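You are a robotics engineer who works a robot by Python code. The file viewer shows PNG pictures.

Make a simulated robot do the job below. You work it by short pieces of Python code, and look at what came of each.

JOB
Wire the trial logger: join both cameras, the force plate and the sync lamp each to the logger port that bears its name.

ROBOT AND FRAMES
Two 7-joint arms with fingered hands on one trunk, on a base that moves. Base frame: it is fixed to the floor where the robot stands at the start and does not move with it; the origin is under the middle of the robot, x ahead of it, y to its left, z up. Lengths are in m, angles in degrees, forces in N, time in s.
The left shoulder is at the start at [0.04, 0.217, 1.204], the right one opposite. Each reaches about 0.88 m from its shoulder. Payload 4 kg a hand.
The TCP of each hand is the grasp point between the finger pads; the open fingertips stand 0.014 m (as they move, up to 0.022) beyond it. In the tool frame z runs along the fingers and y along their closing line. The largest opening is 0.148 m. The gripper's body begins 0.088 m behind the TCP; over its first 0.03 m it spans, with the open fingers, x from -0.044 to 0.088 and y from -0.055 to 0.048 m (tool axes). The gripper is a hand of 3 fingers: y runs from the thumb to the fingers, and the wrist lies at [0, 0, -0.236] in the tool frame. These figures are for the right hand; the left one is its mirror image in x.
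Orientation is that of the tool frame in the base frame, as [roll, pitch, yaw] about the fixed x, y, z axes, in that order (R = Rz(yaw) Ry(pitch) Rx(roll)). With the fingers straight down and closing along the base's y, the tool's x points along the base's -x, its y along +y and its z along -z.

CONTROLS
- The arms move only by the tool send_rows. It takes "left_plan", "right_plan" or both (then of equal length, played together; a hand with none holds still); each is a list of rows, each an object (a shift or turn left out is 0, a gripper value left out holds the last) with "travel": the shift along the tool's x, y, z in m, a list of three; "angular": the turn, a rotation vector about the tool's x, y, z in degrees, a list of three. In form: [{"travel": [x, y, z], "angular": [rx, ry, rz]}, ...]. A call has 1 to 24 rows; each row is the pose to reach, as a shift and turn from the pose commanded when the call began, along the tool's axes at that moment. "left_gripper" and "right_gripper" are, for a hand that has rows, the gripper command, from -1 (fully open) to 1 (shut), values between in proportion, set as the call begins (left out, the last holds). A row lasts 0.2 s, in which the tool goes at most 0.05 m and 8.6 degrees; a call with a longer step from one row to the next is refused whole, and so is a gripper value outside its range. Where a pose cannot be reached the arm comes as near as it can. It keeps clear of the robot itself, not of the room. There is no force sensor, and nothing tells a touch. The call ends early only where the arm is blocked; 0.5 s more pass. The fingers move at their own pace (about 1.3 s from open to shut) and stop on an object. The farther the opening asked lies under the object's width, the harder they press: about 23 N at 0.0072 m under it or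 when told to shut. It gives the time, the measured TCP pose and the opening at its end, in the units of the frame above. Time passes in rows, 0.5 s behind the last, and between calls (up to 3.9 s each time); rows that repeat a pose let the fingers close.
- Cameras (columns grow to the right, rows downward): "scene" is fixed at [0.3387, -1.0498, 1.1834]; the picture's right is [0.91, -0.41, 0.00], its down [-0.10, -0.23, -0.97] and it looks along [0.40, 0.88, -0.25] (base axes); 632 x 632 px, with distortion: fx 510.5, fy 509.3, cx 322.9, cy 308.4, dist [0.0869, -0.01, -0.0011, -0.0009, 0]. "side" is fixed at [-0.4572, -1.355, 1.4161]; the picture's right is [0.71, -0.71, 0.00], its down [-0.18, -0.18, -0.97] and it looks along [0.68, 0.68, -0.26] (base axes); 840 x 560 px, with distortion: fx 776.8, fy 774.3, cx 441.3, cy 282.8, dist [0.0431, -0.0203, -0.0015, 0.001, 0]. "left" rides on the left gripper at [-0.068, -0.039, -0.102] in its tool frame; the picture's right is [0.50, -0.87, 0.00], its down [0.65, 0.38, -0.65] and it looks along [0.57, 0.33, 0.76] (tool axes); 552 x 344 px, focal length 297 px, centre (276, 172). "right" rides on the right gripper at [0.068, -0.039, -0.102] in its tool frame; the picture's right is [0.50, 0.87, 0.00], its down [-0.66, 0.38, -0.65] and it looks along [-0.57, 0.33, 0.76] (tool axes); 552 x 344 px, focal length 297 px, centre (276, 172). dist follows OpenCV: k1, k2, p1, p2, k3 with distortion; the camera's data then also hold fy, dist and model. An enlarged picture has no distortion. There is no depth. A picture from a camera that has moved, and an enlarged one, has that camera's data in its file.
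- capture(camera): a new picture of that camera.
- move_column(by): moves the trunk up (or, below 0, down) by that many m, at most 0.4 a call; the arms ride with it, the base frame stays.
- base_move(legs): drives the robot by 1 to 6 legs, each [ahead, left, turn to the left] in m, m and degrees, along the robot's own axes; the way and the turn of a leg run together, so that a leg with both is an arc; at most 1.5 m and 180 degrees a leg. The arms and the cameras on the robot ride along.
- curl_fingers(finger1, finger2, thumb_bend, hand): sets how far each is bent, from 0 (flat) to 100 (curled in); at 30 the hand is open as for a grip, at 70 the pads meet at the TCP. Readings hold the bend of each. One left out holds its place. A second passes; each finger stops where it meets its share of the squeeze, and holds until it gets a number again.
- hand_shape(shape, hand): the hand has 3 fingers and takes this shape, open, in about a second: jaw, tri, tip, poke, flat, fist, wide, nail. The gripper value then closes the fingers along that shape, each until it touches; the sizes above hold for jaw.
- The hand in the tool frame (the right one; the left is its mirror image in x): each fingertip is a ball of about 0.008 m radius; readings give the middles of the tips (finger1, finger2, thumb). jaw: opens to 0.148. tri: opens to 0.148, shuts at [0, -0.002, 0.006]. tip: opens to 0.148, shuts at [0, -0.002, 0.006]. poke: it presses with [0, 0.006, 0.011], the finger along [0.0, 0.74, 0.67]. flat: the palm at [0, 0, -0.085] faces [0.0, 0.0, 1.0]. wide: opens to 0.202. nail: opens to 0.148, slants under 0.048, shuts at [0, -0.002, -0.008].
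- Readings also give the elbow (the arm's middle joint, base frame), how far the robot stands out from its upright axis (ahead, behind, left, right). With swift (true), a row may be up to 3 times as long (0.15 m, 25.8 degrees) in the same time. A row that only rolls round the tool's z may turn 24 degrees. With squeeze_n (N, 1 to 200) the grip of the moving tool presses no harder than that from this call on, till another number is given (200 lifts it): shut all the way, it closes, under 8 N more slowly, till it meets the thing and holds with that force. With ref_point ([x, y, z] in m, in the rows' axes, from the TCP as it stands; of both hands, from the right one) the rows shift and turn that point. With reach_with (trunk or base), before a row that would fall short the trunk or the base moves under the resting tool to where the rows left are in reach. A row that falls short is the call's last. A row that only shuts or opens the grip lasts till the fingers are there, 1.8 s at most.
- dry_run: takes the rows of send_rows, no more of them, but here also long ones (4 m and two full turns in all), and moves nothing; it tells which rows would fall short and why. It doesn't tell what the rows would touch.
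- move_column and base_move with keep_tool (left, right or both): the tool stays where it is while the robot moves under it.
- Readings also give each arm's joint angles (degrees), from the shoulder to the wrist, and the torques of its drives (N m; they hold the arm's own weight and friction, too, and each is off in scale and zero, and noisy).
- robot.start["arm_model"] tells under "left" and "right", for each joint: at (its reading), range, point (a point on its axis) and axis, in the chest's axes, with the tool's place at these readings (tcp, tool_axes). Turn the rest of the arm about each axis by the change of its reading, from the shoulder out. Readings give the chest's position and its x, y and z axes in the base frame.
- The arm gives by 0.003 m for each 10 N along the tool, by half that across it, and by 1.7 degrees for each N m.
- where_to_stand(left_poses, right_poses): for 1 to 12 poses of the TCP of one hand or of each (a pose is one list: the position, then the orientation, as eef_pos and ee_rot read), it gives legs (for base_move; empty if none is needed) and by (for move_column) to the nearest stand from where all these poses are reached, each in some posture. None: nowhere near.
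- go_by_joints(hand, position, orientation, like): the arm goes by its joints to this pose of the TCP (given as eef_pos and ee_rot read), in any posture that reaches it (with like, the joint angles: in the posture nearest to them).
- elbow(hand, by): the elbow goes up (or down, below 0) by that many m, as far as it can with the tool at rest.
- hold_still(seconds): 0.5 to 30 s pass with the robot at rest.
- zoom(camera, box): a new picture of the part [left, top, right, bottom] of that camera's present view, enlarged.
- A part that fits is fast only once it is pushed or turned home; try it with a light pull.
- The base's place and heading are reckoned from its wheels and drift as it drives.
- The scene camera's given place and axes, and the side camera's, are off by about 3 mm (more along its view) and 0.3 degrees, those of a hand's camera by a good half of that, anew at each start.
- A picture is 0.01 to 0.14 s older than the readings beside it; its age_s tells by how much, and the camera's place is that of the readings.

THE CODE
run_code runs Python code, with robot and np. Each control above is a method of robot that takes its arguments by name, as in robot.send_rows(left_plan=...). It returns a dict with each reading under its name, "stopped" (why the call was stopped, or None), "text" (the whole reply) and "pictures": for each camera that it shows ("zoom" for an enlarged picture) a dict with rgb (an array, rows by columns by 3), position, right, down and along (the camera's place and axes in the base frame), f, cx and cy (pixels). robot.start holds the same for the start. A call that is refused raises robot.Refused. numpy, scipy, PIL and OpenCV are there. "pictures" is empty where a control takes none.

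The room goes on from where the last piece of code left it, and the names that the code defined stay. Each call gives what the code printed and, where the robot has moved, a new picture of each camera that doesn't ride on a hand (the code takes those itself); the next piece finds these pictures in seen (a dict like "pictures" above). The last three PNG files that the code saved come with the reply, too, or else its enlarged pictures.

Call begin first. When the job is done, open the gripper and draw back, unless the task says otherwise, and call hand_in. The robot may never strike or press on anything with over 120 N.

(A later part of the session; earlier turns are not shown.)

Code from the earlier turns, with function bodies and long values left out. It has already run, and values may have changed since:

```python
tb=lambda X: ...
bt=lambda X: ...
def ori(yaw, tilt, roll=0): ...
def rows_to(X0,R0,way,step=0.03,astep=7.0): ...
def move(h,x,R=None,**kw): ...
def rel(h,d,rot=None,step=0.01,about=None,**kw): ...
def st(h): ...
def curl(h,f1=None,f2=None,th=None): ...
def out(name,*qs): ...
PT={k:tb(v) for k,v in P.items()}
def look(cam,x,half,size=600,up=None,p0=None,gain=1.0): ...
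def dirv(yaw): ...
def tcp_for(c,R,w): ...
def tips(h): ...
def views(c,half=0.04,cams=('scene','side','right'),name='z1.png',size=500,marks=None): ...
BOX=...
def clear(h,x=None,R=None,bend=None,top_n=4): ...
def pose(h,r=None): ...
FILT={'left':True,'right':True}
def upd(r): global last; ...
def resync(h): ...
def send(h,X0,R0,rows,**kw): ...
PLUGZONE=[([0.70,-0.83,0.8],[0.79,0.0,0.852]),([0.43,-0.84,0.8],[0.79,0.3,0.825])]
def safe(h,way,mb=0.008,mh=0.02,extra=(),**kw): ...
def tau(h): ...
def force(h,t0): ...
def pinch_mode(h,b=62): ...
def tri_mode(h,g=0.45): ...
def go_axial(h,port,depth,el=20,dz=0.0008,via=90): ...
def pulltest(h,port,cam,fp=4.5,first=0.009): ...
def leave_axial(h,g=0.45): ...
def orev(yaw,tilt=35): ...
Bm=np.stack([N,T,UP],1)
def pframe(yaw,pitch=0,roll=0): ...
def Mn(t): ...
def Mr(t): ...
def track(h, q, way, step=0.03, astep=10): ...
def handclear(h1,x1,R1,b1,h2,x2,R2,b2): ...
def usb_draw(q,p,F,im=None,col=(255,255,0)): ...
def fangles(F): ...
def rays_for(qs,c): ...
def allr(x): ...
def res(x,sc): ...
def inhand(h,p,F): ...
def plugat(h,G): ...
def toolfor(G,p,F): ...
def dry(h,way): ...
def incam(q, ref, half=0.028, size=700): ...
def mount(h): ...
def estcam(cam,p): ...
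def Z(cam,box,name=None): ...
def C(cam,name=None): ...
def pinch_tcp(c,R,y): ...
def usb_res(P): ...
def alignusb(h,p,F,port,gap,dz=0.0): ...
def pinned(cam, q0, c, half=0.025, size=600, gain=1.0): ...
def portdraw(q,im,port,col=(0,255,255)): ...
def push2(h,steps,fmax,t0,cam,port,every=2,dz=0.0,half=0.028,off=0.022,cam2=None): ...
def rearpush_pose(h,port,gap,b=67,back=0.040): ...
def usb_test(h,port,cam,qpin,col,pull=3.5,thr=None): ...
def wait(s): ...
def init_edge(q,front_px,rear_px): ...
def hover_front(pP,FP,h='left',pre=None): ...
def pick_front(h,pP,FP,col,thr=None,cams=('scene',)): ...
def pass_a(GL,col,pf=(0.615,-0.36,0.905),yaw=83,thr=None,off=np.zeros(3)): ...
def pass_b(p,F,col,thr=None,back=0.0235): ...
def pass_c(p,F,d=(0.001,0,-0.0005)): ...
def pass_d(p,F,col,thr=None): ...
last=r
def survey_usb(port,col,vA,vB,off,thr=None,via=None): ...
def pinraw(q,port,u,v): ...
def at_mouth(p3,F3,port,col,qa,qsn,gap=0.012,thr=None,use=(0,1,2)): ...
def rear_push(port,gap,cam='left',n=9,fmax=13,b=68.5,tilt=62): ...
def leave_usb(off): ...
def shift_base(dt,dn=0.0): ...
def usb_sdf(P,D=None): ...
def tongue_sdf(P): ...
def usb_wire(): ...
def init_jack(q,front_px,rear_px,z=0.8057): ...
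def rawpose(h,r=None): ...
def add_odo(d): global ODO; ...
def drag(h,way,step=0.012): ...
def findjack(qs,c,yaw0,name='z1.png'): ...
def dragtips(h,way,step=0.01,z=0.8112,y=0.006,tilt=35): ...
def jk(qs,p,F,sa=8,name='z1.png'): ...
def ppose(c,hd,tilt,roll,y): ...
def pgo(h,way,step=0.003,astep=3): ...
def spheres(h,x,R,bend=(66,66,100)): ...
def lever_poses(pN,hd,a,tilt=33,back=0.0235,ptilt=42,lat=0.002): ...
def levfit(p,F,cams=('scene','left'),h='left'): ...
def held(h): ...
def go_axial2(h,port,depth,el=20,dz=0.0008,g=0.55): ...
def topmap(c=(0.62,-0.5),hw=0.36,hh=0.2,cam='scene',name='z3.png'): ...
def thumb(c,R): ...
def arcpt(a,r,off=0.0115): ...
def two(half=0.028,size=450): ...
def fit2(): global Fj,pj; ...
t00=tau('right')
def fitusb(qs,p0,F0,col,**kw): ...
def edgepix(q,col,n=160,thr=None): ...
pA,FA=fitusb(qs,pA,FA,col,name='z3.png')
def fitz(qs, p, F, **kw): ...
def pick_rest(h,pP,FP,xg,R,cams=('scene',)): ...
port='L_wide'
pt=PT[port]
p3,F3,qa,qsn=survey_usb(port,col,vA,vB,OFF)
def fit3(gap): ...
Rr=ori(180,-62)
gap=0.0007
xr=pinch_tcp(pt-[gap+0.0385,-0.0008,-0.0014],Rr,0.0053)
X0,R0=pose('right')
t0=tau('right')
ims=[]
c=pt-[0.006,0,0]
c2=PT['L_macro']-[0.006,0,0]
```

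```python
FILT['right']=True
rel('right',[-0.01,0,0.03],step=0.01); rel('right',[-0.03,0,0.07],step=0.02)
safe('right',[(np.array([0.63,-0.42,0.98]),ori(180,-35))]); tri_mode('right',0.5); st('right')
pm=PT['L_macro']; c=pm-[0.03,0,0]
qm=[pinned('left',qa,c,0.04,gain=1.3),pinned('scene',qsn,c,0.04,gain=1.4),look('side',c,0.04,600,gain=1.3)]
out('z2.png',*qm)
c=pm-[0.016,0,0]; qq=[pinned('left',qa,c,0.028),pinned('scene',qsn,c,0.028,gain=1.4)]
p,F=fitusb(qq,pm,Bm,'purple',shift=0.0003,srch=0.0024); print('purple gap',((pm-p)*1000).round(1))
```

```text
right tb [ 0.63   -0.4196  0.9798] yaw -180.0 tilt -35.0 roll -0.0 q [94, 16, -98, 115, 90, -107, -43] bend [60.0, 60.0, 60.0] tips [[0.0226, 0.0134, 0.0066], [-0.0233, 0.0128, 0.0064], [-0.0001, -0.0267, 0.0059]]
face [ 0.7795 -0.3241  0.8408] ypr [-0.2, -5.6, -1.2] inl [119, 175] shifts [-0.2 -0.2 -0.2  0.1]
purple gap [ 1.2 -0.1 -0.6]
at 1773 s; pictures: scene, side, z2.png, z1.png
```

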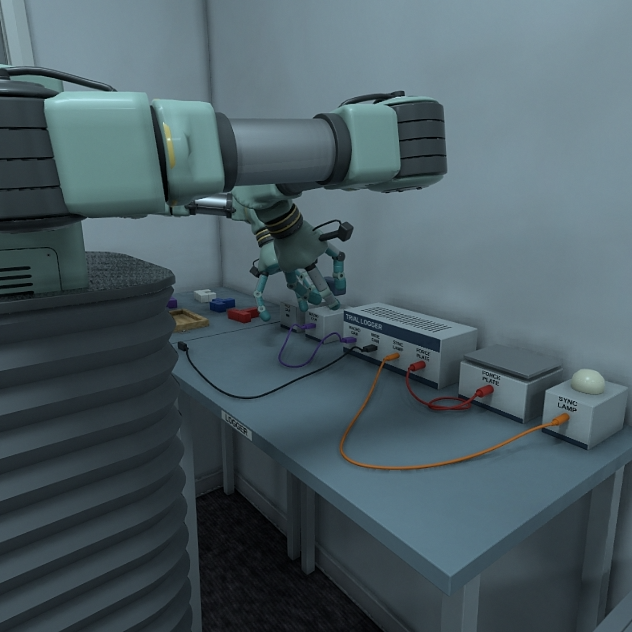

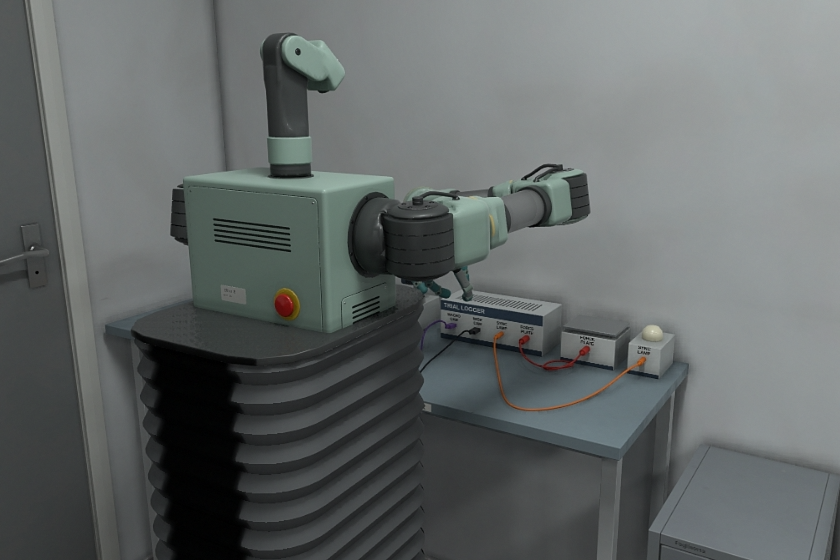

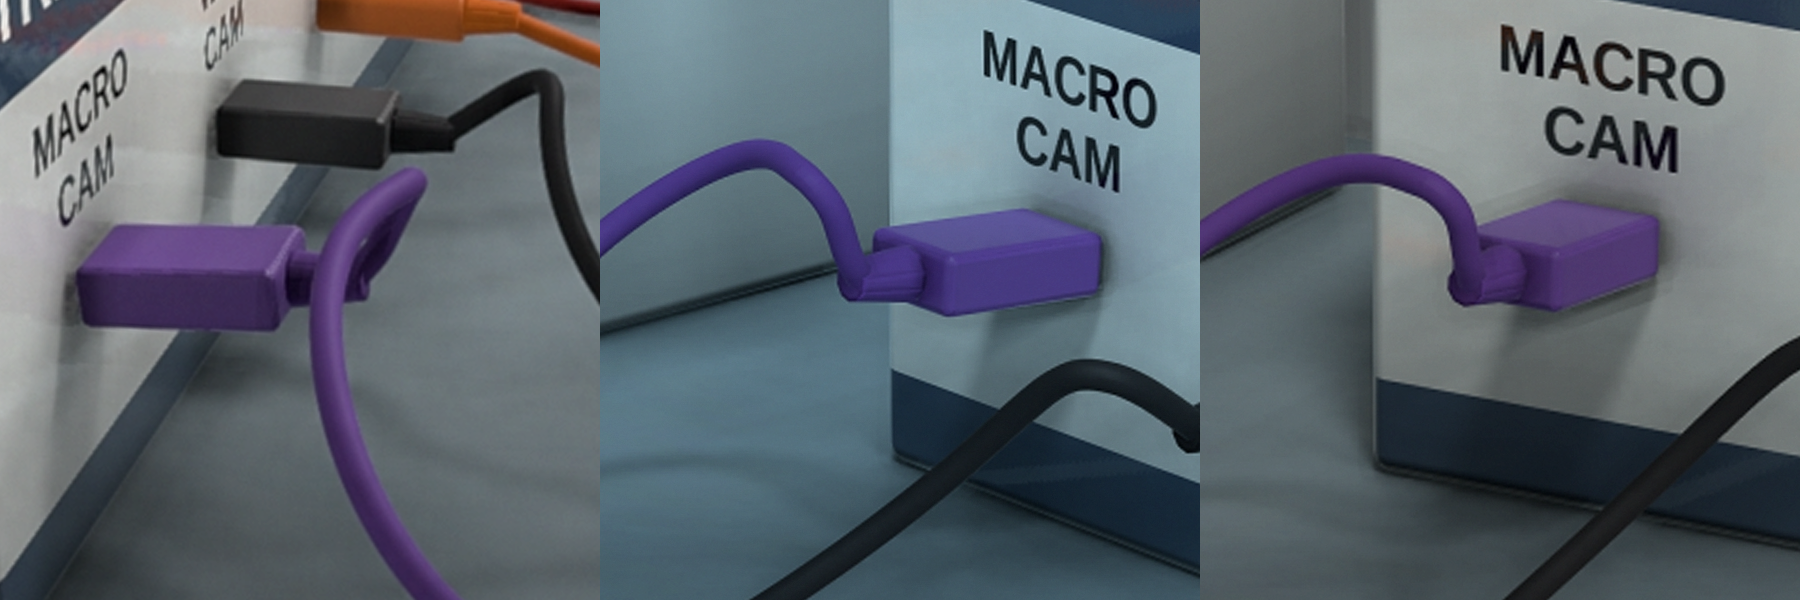

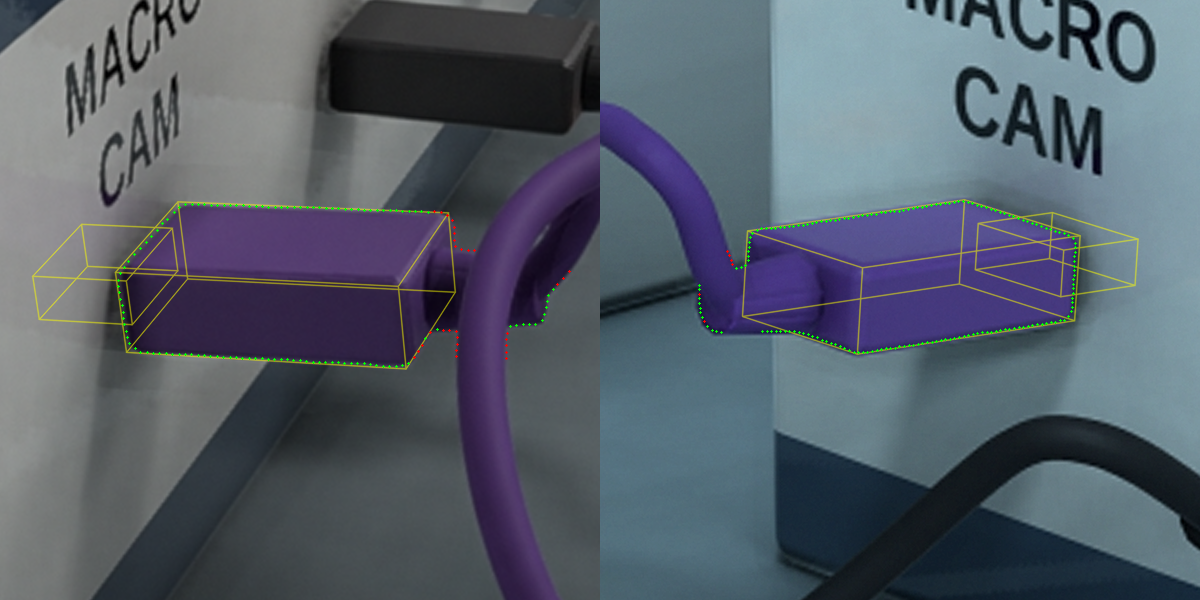

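```python
def go_usb_tri(h,port,depth=0.0215,dt=0.0004,dz=0.0008,off=np.zeros(3)):
    pt=PT[port]; Ra=ori(180,-72); xa=pt+[-depth,dt,dz]-tb(Ra@np.array([0,0,0.006]))
    print(clear(h,xa,Ra,[63,63,63],3))
    safe(h,[([0.65,pt[1],0.96],ori(180,-35)),(xa+[-0.03,0,0.09],Ra),(xa+[-0.009,0,0.035],Ra)]); print('elbow',tb(np.array(last[h+'_elbow'])))
    safe(h,[(xa+[-0.006,0,0.004],Ra),(xa+[-0.005,0,0],Ra)],step=0.008,mb=0.005)
    upd(robot.send_rows(**{h+'_plan':[{}]*3,h+'_gripper':0.63})); move(h,xa,Ra,step=0.003); FILT[h]=False
    print(((tips(h)-pt)*1000).round(1).tolist(),tb(rawpose(h)[0])-xa)
go_usb_tri('right',port)
c=pt-[0.02,0,0]; out('z1.png',pinned('left',qa,c,0.035,gain=1.4),pinned('scene',qsn,c,0.035,gain=1.4),look('right',c,0.035,600,gain=1.3))
```

```text
[(('th0', 'logger'), np.float64(6.0)), (('th1', 'logger'), np.float64(14.8)), (('f10', 'logger'), np.float64(15.6))]
elbow [ 0.4971 -0.6283  1.0905]
[[-24.6, -18.7, -9.9], [-24.6, 19.5, -10.4], [-15.3, 0.7, 20.9]] [ 0.0001  0.0009 -0.0016]
at 1780 s; pictures: scene, side, z1.png
```

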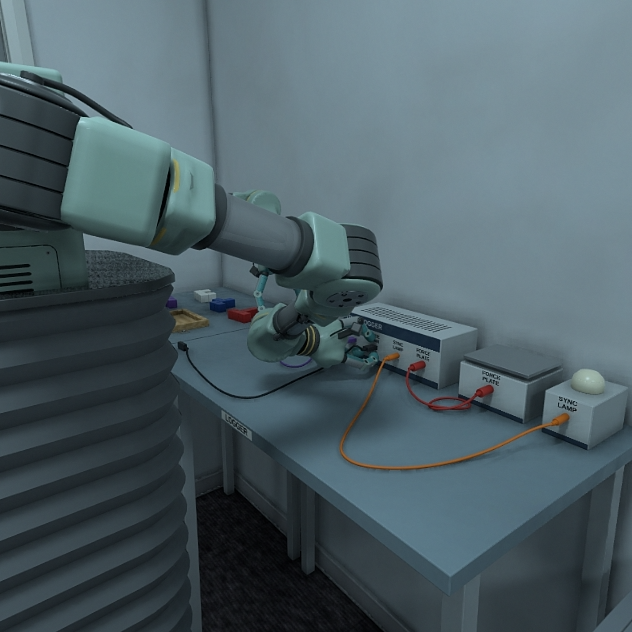

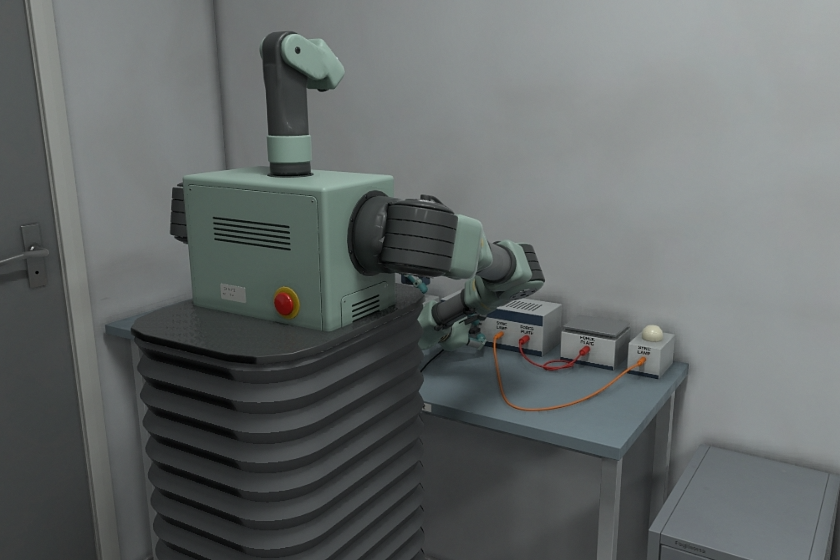

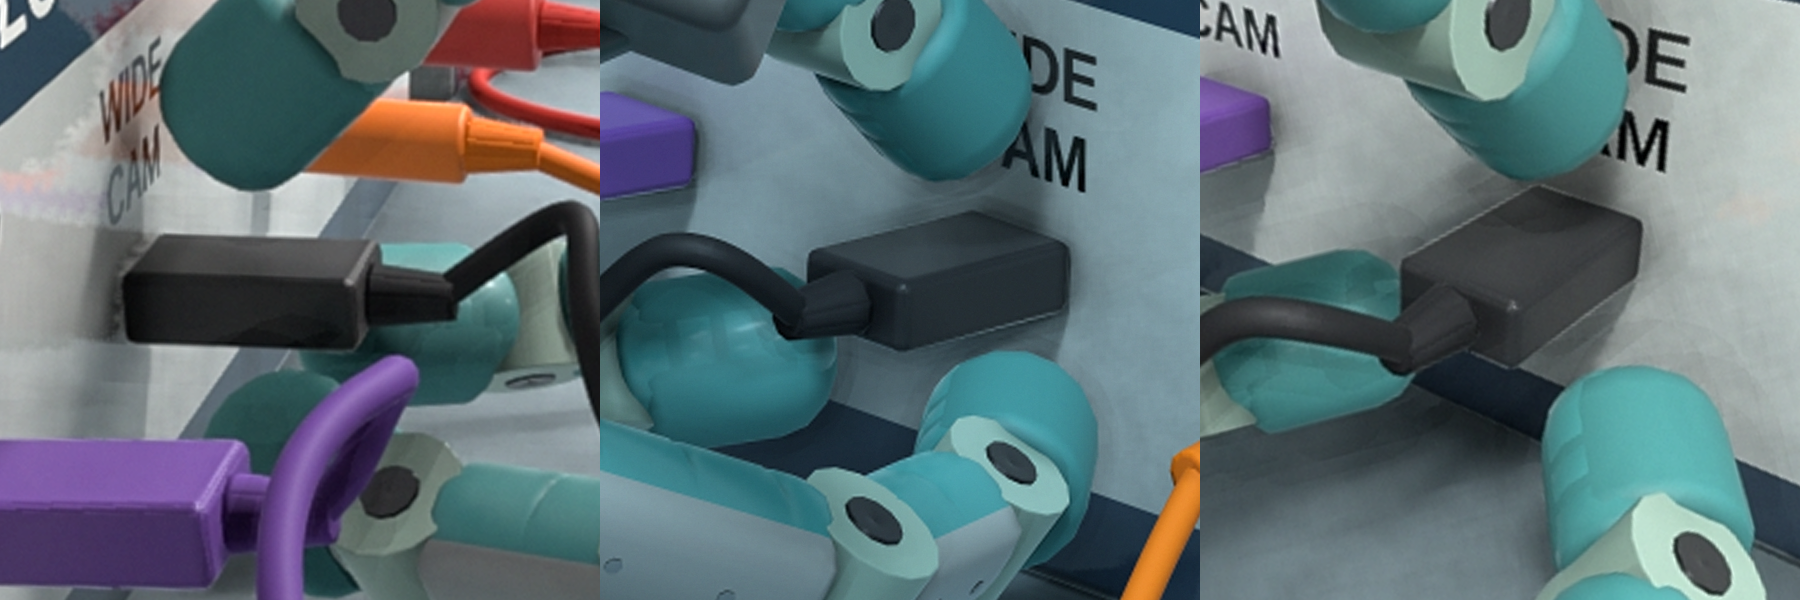

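```python
def seat(h,port,cam,fmax=14,n=8,qp=None):
    global t00
    pt=PT[port]; t00=tau(h); V=(lambda: pinned(cam,qp,pt-[0.014,0,0],0.022,400,gain=1.4)) if qp else (lambda: look(cam,pt-[0.014,0,0],0.022,400,gain=1.4))
    upd(robot.send_rows(**{h+'_plan':[{}]*4,h+'_gripper':1.0})); print(last[h+'_fingertips'],force(h,t00)); ims=[V()]; tot=0
    for i in range(n):
        rel(h,[0.0014,0,0]); tot+=0.0014; F=force(h,t00); print(i,F,tb(rawpose(h)[0]).round(4))
        if i==n//2: ims.append(V())
        if F[0]<-fmax: break
    ims.append(V()); out('z1.png',*ims); return tot
tot=seat('right',port,'left',qp=qa)
```

```text
[[0.0113, 0.0057, 0.0045], [-0.0014, 0.0086, 0.0017], [0.0003, -0.0106, 0.0052]] [ 4.5 -0.9 -0.7]
0 [ 0.2 -3.2  1.8] [ 0.7551 -0.388   0.8422]
1 [ 1.1 -2.3  1. ] [ 0.7551 -0.3879  0.8421]
2 [-3.2 -2.8  1.9] [ 0.7553 -0.388   0.8423]
3 [-5.5 -4.1  2.5] [ 0.7556 -0.3879  0.8422]
4 [-9.1 -4.   3.6] [ 0.7557 -0.3878  0.8421]
5 [-11.6  -4.9   4.1] [ 0.7574 -0.3871  0.8422]
6 [-15.1  -5.5   4.4] [ 0.7577 -0.3871  0.8422]
at 1785 s; pictures: scene, side, z1.png
```

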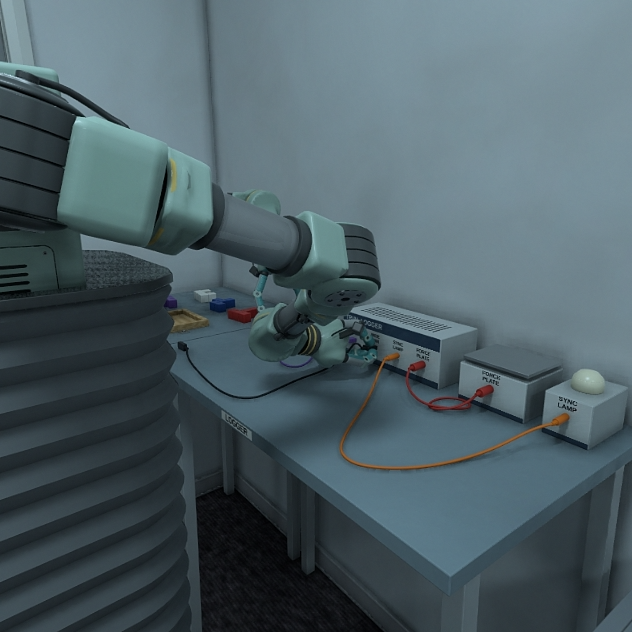

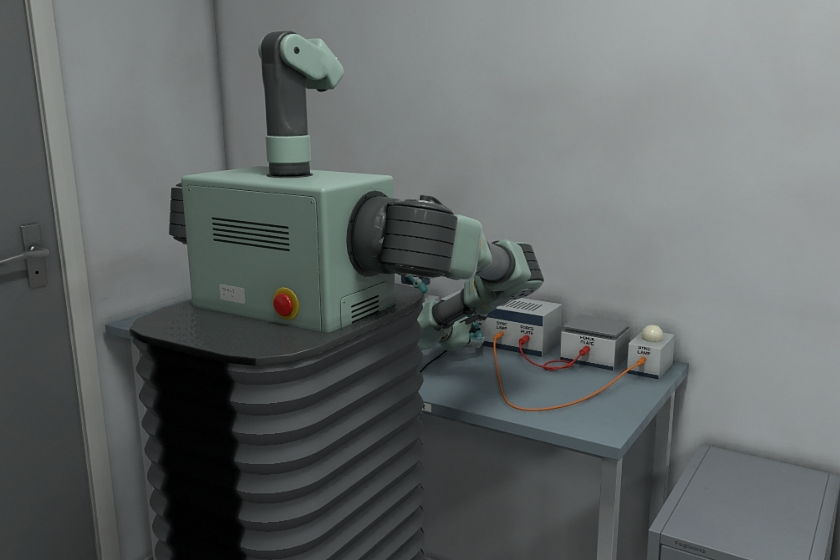

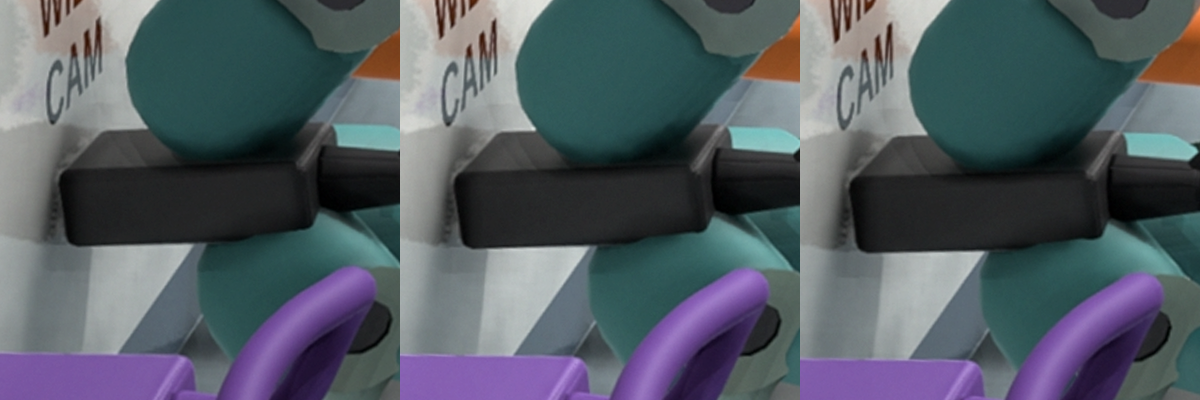

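```python
rel('right',[-0.006,0,0],step=0.003); print(force('right',t00))
upd(robot.send_rows(right_plan=[{}]*4,right_gripper=0.6)); rel('right',[-0.006,0,0],step=0.003); upd(robot.send_rows(right_plan=[{}]*3,right_gripper=0.5))
p5,F5=fit3(0.0005)
```

```text
[-0.9 -3.1  0.4]
face [ 0.7801 -0.3884  0.8407] ypr [-0.3, -3.5, 0.7] inl [135, 162, 185] shifts [-0.1 -0.3 -0.3  0.2  1.   0.4]
gap [ 0.6  0.3 -0.5]
at 1789 s; pictures: scene, side, z1.png
```

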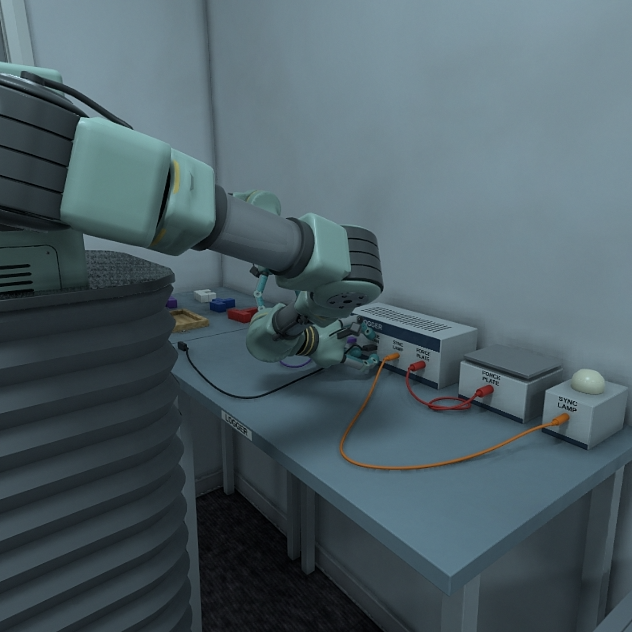

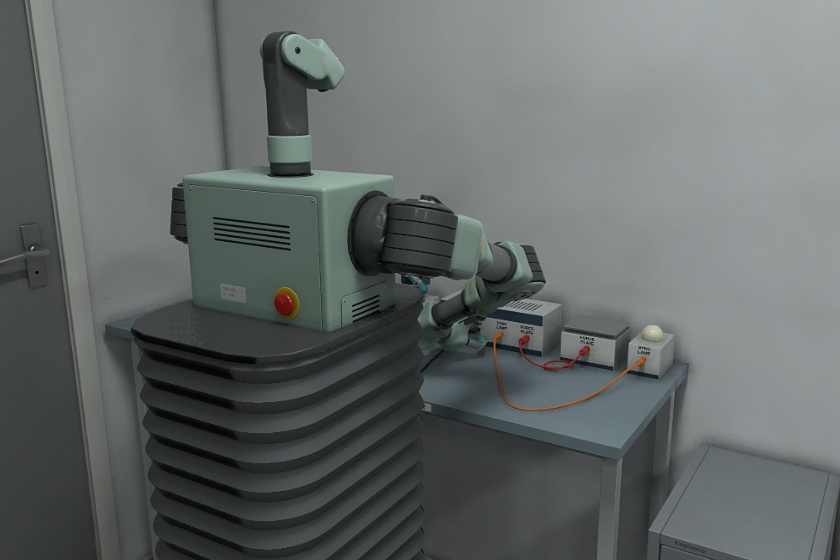

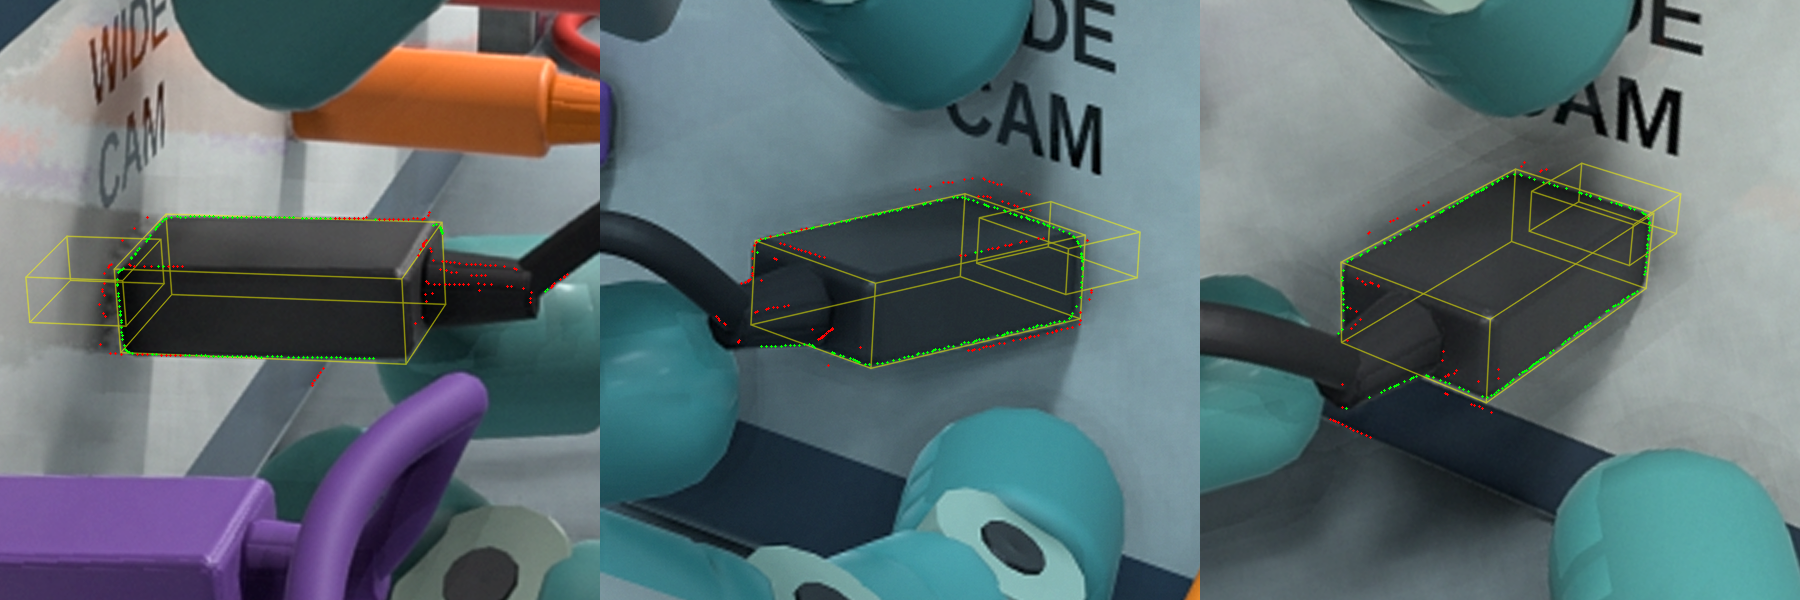

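```python
FILT['right']=True
rel('right',[-0.003,0,0.04],step=0.008); rel('right',[-0.04,0,0.06],step=0.02)
safe('right',[(np.array([0.60,-0.55,1.03]),ori(170,-20))])
upd(robot.hand_shape(shape='jaw',hand='right')); pinch_mode('right',59); st('right')
X,R=pose('left'); safe('left',[(tb(X)+[-0.04,0.0,0.08],R),(np.array([0.60,-0.14,1.02]),ori(160,0))]); 
pinch_mode('left',63.5); st('left')
topmap(c=(0.62,-0.3),hw=0.36,hh=0.2)
qs=views(pA-0.014*dirv(92),0.04,cams=('scene',),name='z2.png',size=600)
```

```text
right tb [ 0.5996 -0.5506  1.0297] yaw 170.0 tilt -20.0 roll 0.0 q [100, 35, -92, 119, 115, -110, -49] bend [59.0, 59.0, 99.0] tips [[0.0245, 0.0145, 0.0058], [-0.025, 0.0138, 0.0057], [0.0002, 0.0281, -0.038]]
left tb [ 0.5994 -0.1402  1.0206] yaw 160.2 tilt -0.2 roll -0.2 q [107, 48, -104, 101, -113, 105, -2] bend [63.0, 63.0, 100.0] tips [[-0.0175, 0.0105, 0.0064], [0.018, 0.0103, 0.0064], [0.0002, 0.0292, -0.038]]
map: t=0.060-0.0005*u, n=0.820-0.0005*v
at 1812 s; pictures: scene, side, z3.png, z2.png
```

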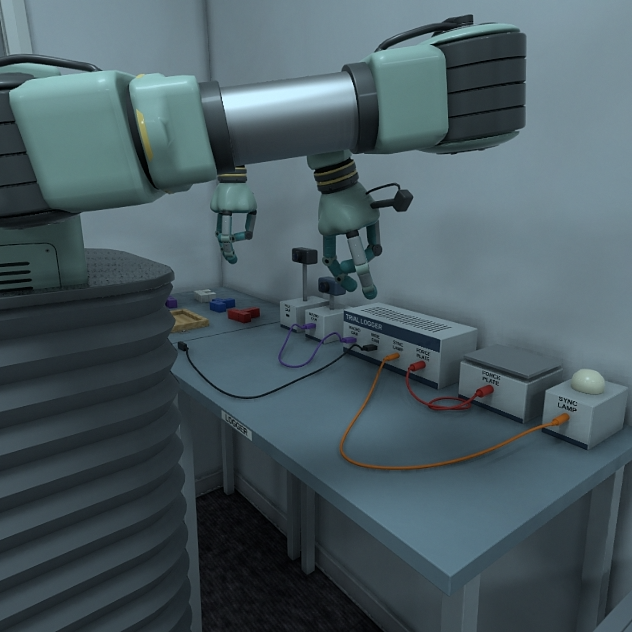

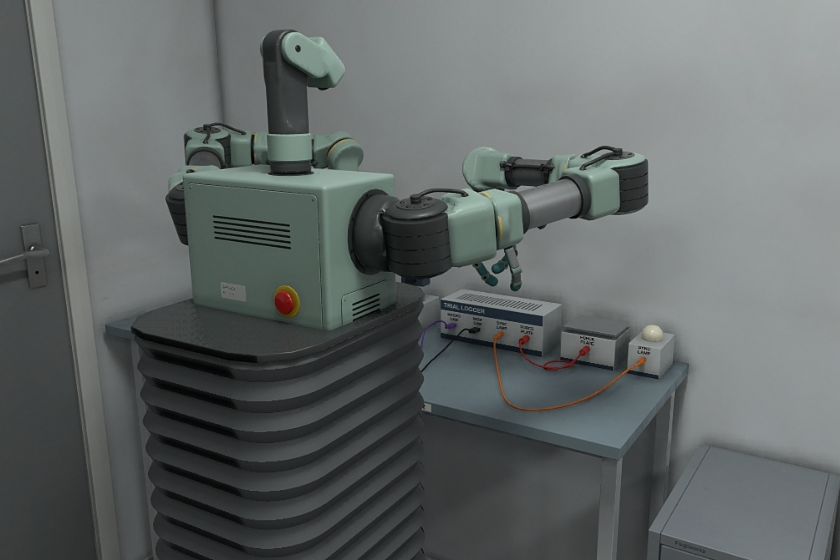

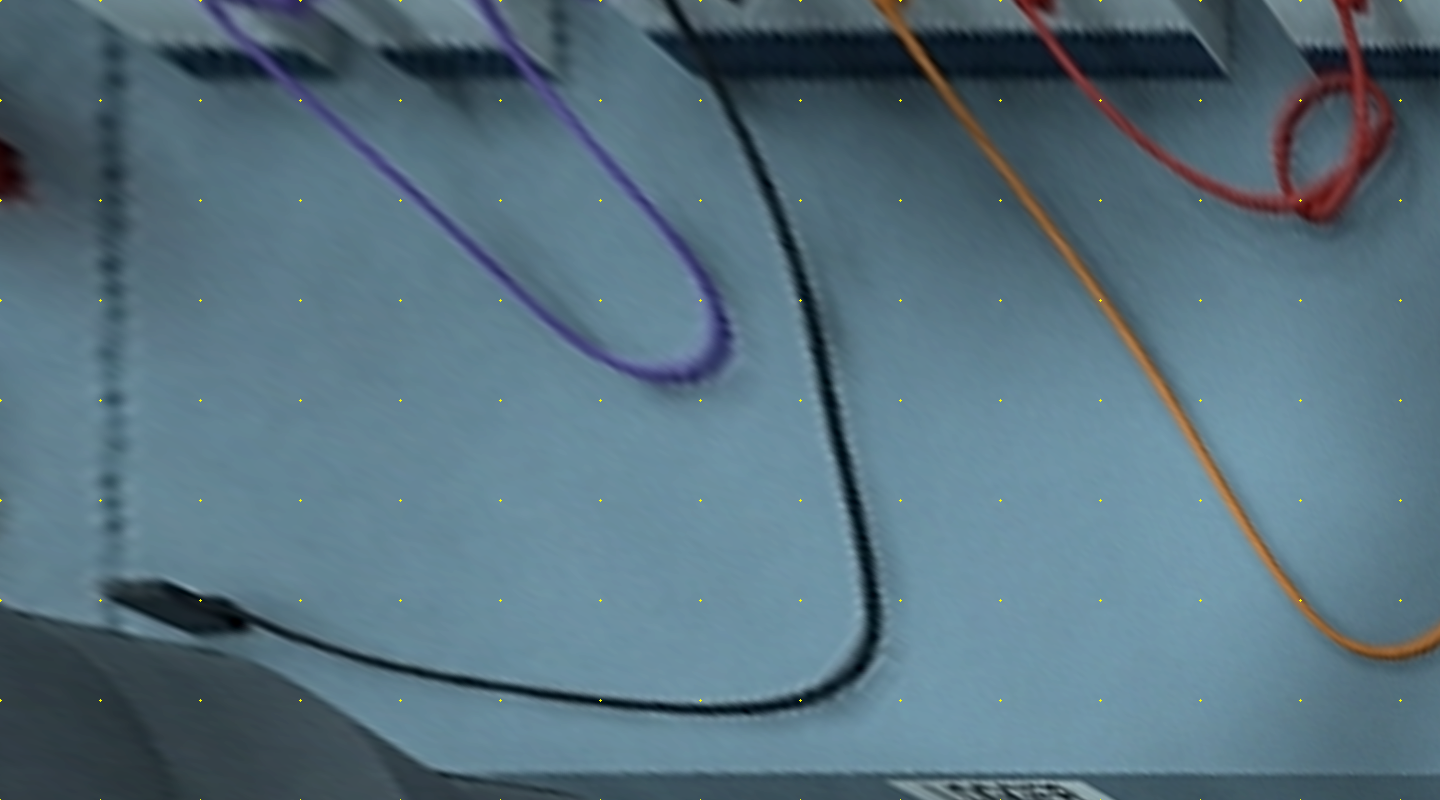

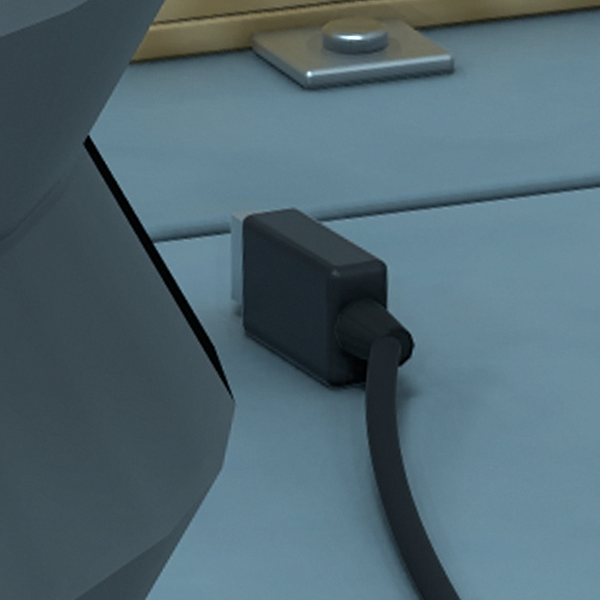

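```python
BOX['pieces']=([0.66,0.04,0.80],[0.91,0.6,0.838])
print({k:np.round(v,3).tolist() for k,v in BOX.items() if k in('wide','widecam','macro','macrocam')}, PLUGZONE)
print({k:last[k] for k in last if 'stand' in k or 'out' in k})
shift_base(0.15); print(last.get('stopped'))
shift_base(0.15); print(last.get('stopped')); OFF=np.array([0,0.30,0]); st('left'); st('right')
```

```text
{'macro': [[0.781, -0.222, 0.8], [0.88, -0.139, 0.872]], 'macrocam': [[0.795, -0.215, 0.87], [0.86, -0.146, 0.95]], 'wide': [[0.781, -0.113, 0.8], [0.88, -0.03, 0.872]], 'widecam': [[0.795, -0.106, 0.87], [0.86, -0.037, 1.0]]} [([0.7, -0.83, 0.8], [0.79, 0.0, 0.852]), ([0.43, -0.84, 0.8], [0.79, 0.3, 0.825]), ([0.43, 0.0, 0.8], [0.91, 0.7, 0.84])]
{'stands out': [0.586, 0.276, 0.542, 0.462]}
left moved [ 0.0012  0.1552 -0.0013]
right moved [ 0.0009  0.1538 -0.0002]
chest [ 0.1068 -0.2584  1.1969] 14.939536805176946
None
left moved [-0.0007  0.1475  0.0006]
right moved [ 0.0007  0.1482 -0.0006]
chest [ 0.1068 -0.1112  1.1963] 14.975707756174067
None
left tb [0.5998 0.1622 1.0202] yaw 160.5 tilt -0.2 roll -0.4 q [107, 48, -104, 101, -113, 105, -2] bend [63.0, 63.0, 100.0] tips [[-0.0175, 0.0105, 0.0064], [0.018, 0.0103, 0.0064], [0.0002, 0.0292, -0.038]]
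right tb [ 0.6009 -0.2492  1.0286] yaw 170.2 tilt -20.2 roll 0.1 q [100, 35, -92, 119, 115, -111, -49] bend [59.0, 59.0, 100.0] tips [[0.0245, 0.0145, 0.0058], [-0.025, 0.0138, 0.0057], [0.0002, 0.0281, -0.038]]
at 1816 s; pictures: scene, side
```

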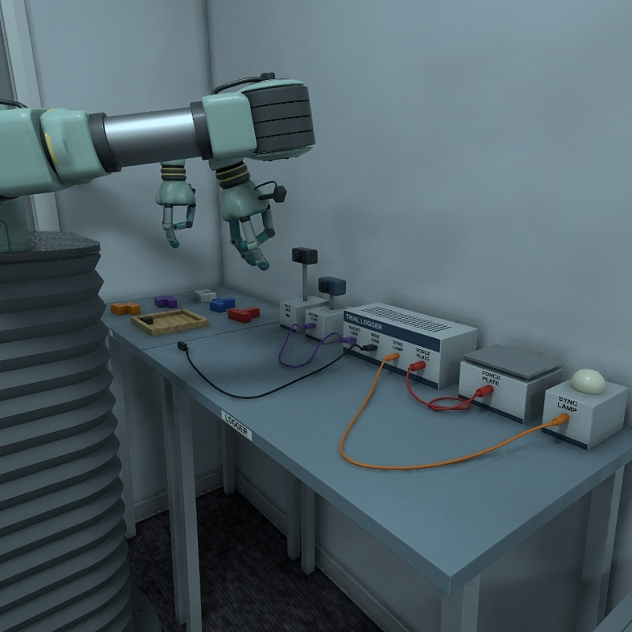

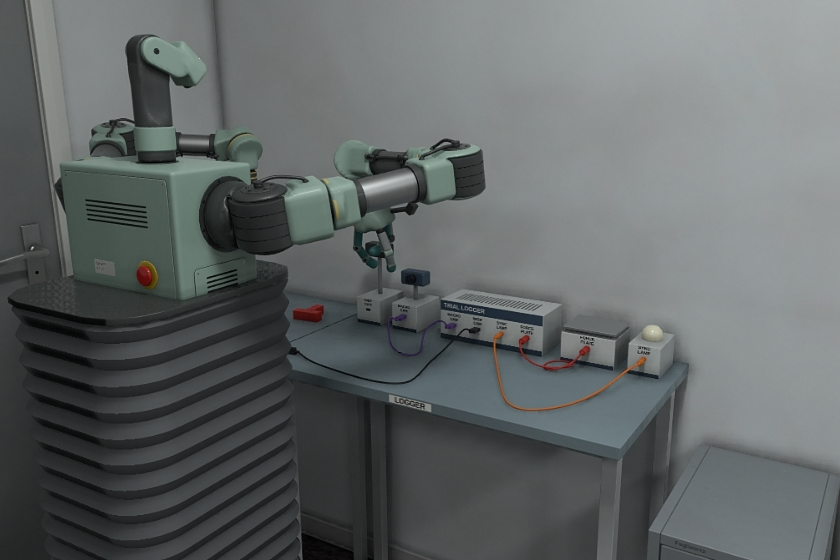

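```python
pP=np.array([0.5045,-0.0341,0.8082]); FP=pframe(93,0,90)
xg,R=hover_front(pP,FP,pre=[(np.array([0.54,0.03,0.97]),ori(110,-25))])
qs=views(pP-0.014*dirv(92),0.035,cams=('left','scene','side'),name='z2.png',size=600,marks=tips('left')[:2])
pP2,FP2=fitz(qs[:1],pP,FP,srch=0.006); print(pP2-pP)
```

```text
left tb [ 0.5051 -0.04    0.8516] yaw 92.8 tilt -35.1 roll -0.1 q [73, 46, -98, 119, -114, 52, -31] bend [63.0, 63.0, 100.0] tips [[-0.0175, 0.0105, 0.0064], [0.018, 0.0103, 0.0064], [0.0002, 0.0292, -0.038]]
face [ 0.5028 -0.0316  0.8082] ypr [94.9, 0.2, 89.7] inl [200] shifts [-0. -0.]
on table [ 0.5028 -0.0316  0.8082]
[-0.0017  0.0025  0.    ]
at 1820 s; pictures: scene, side, z2.png, z1.png
```

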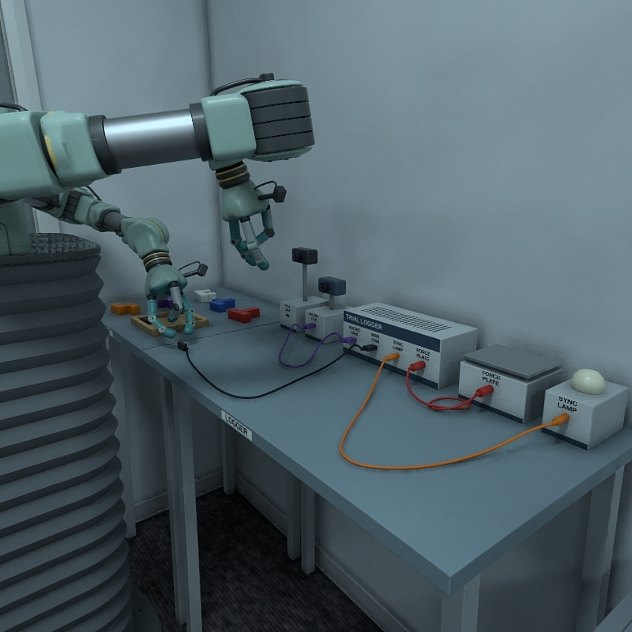

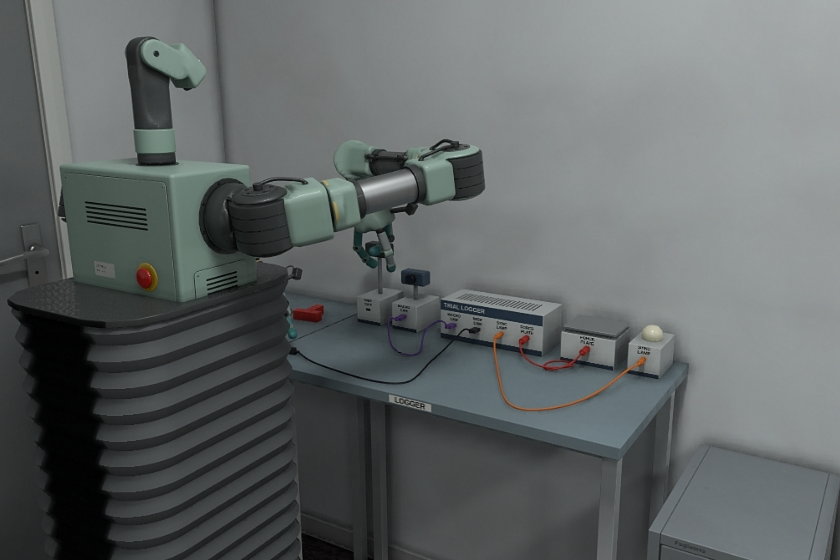

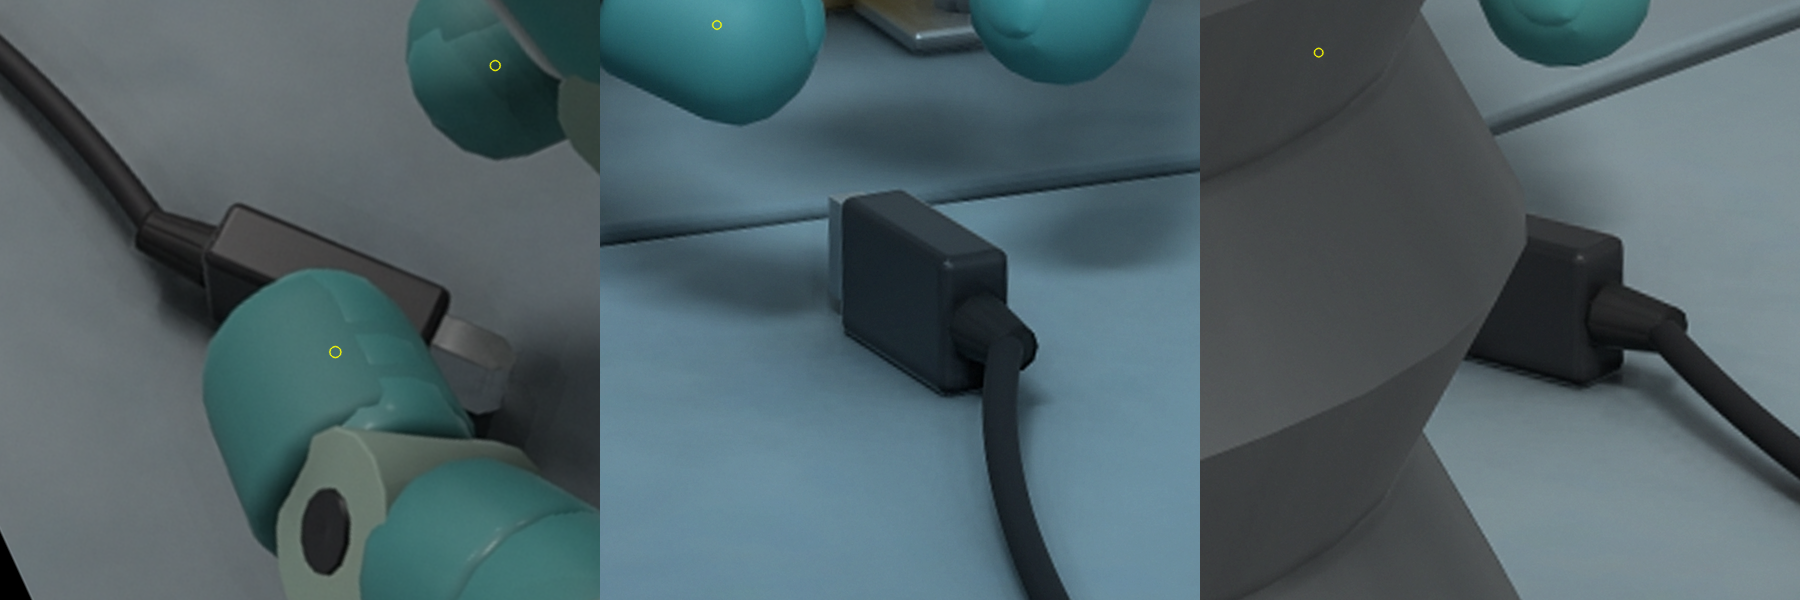

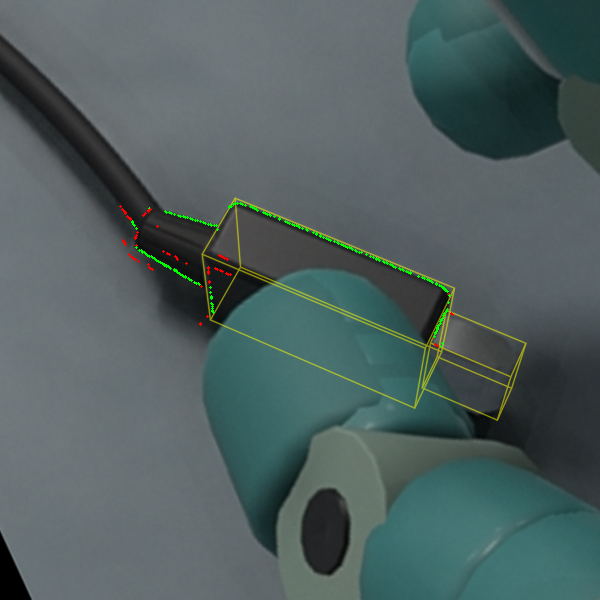

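```python
add_odo(np.array([0.0017,-0.0025,0])); pP=np.array([0.5046,-0.0341,0.8082]); FP=pframe(94.5,0,90)
yw=94.5; R=ori(yw,-35); c=pP-0.0048*dirv(yw); c[2]=0.8129; xg=tcp_for(c,R,0.006); print(clear('left',xg,R))
move('left',xg+[0,0,0.014],R,step=0.008); move('left',xg+[0,0,0.005],R,step=0.004)
q2=views(pP+[0,-0.008,0.006],0.035,cams=('left','scene'),name='z3.png',size=500)
GL=pick_rest('left',pP,FP,xg,R); print(GL)
```

```text
[(('f10', 'table'), np.float64(1.4)), (('f20', 'table'), np.float64(1.4)), (('f11', 'table'), np.float64(8.6)), (('f21', 'table'), np.float64(8.6))]
[69.0, 69.0, 100.0] [[-0.0107, 0.0023, 0.0061], [0.0103, 0.0032, 0.0063]] [ 0.  -1.3 -2.1]
[69.0, 69.0, 100.0] [[-0.0107, 0.0023, 0.0061], [0.0103, 0.0032, 0.0063]]
face [ 0.5061 -0.0378  0.8284] ypr [93.3, 2.5, 88.6] inl [133, 196] shifts [-0.2 -0.1 -0.3 -0.1]
tips in plug frame [[-4.2, 2.7, 9.9], [-4.1, 2.5, -11.1]]
(array([-0.0009,  0.0076,  0.0057]), array([[-0.0198,  0.0251, -0.9995],
       [ 0.793 , -0.6084, -0.0309],
       [-0.6089, -0.7932, -0.0078]]))
at 1828 s; pictures: scene, side, z3.png, z2.png, z1.png
```

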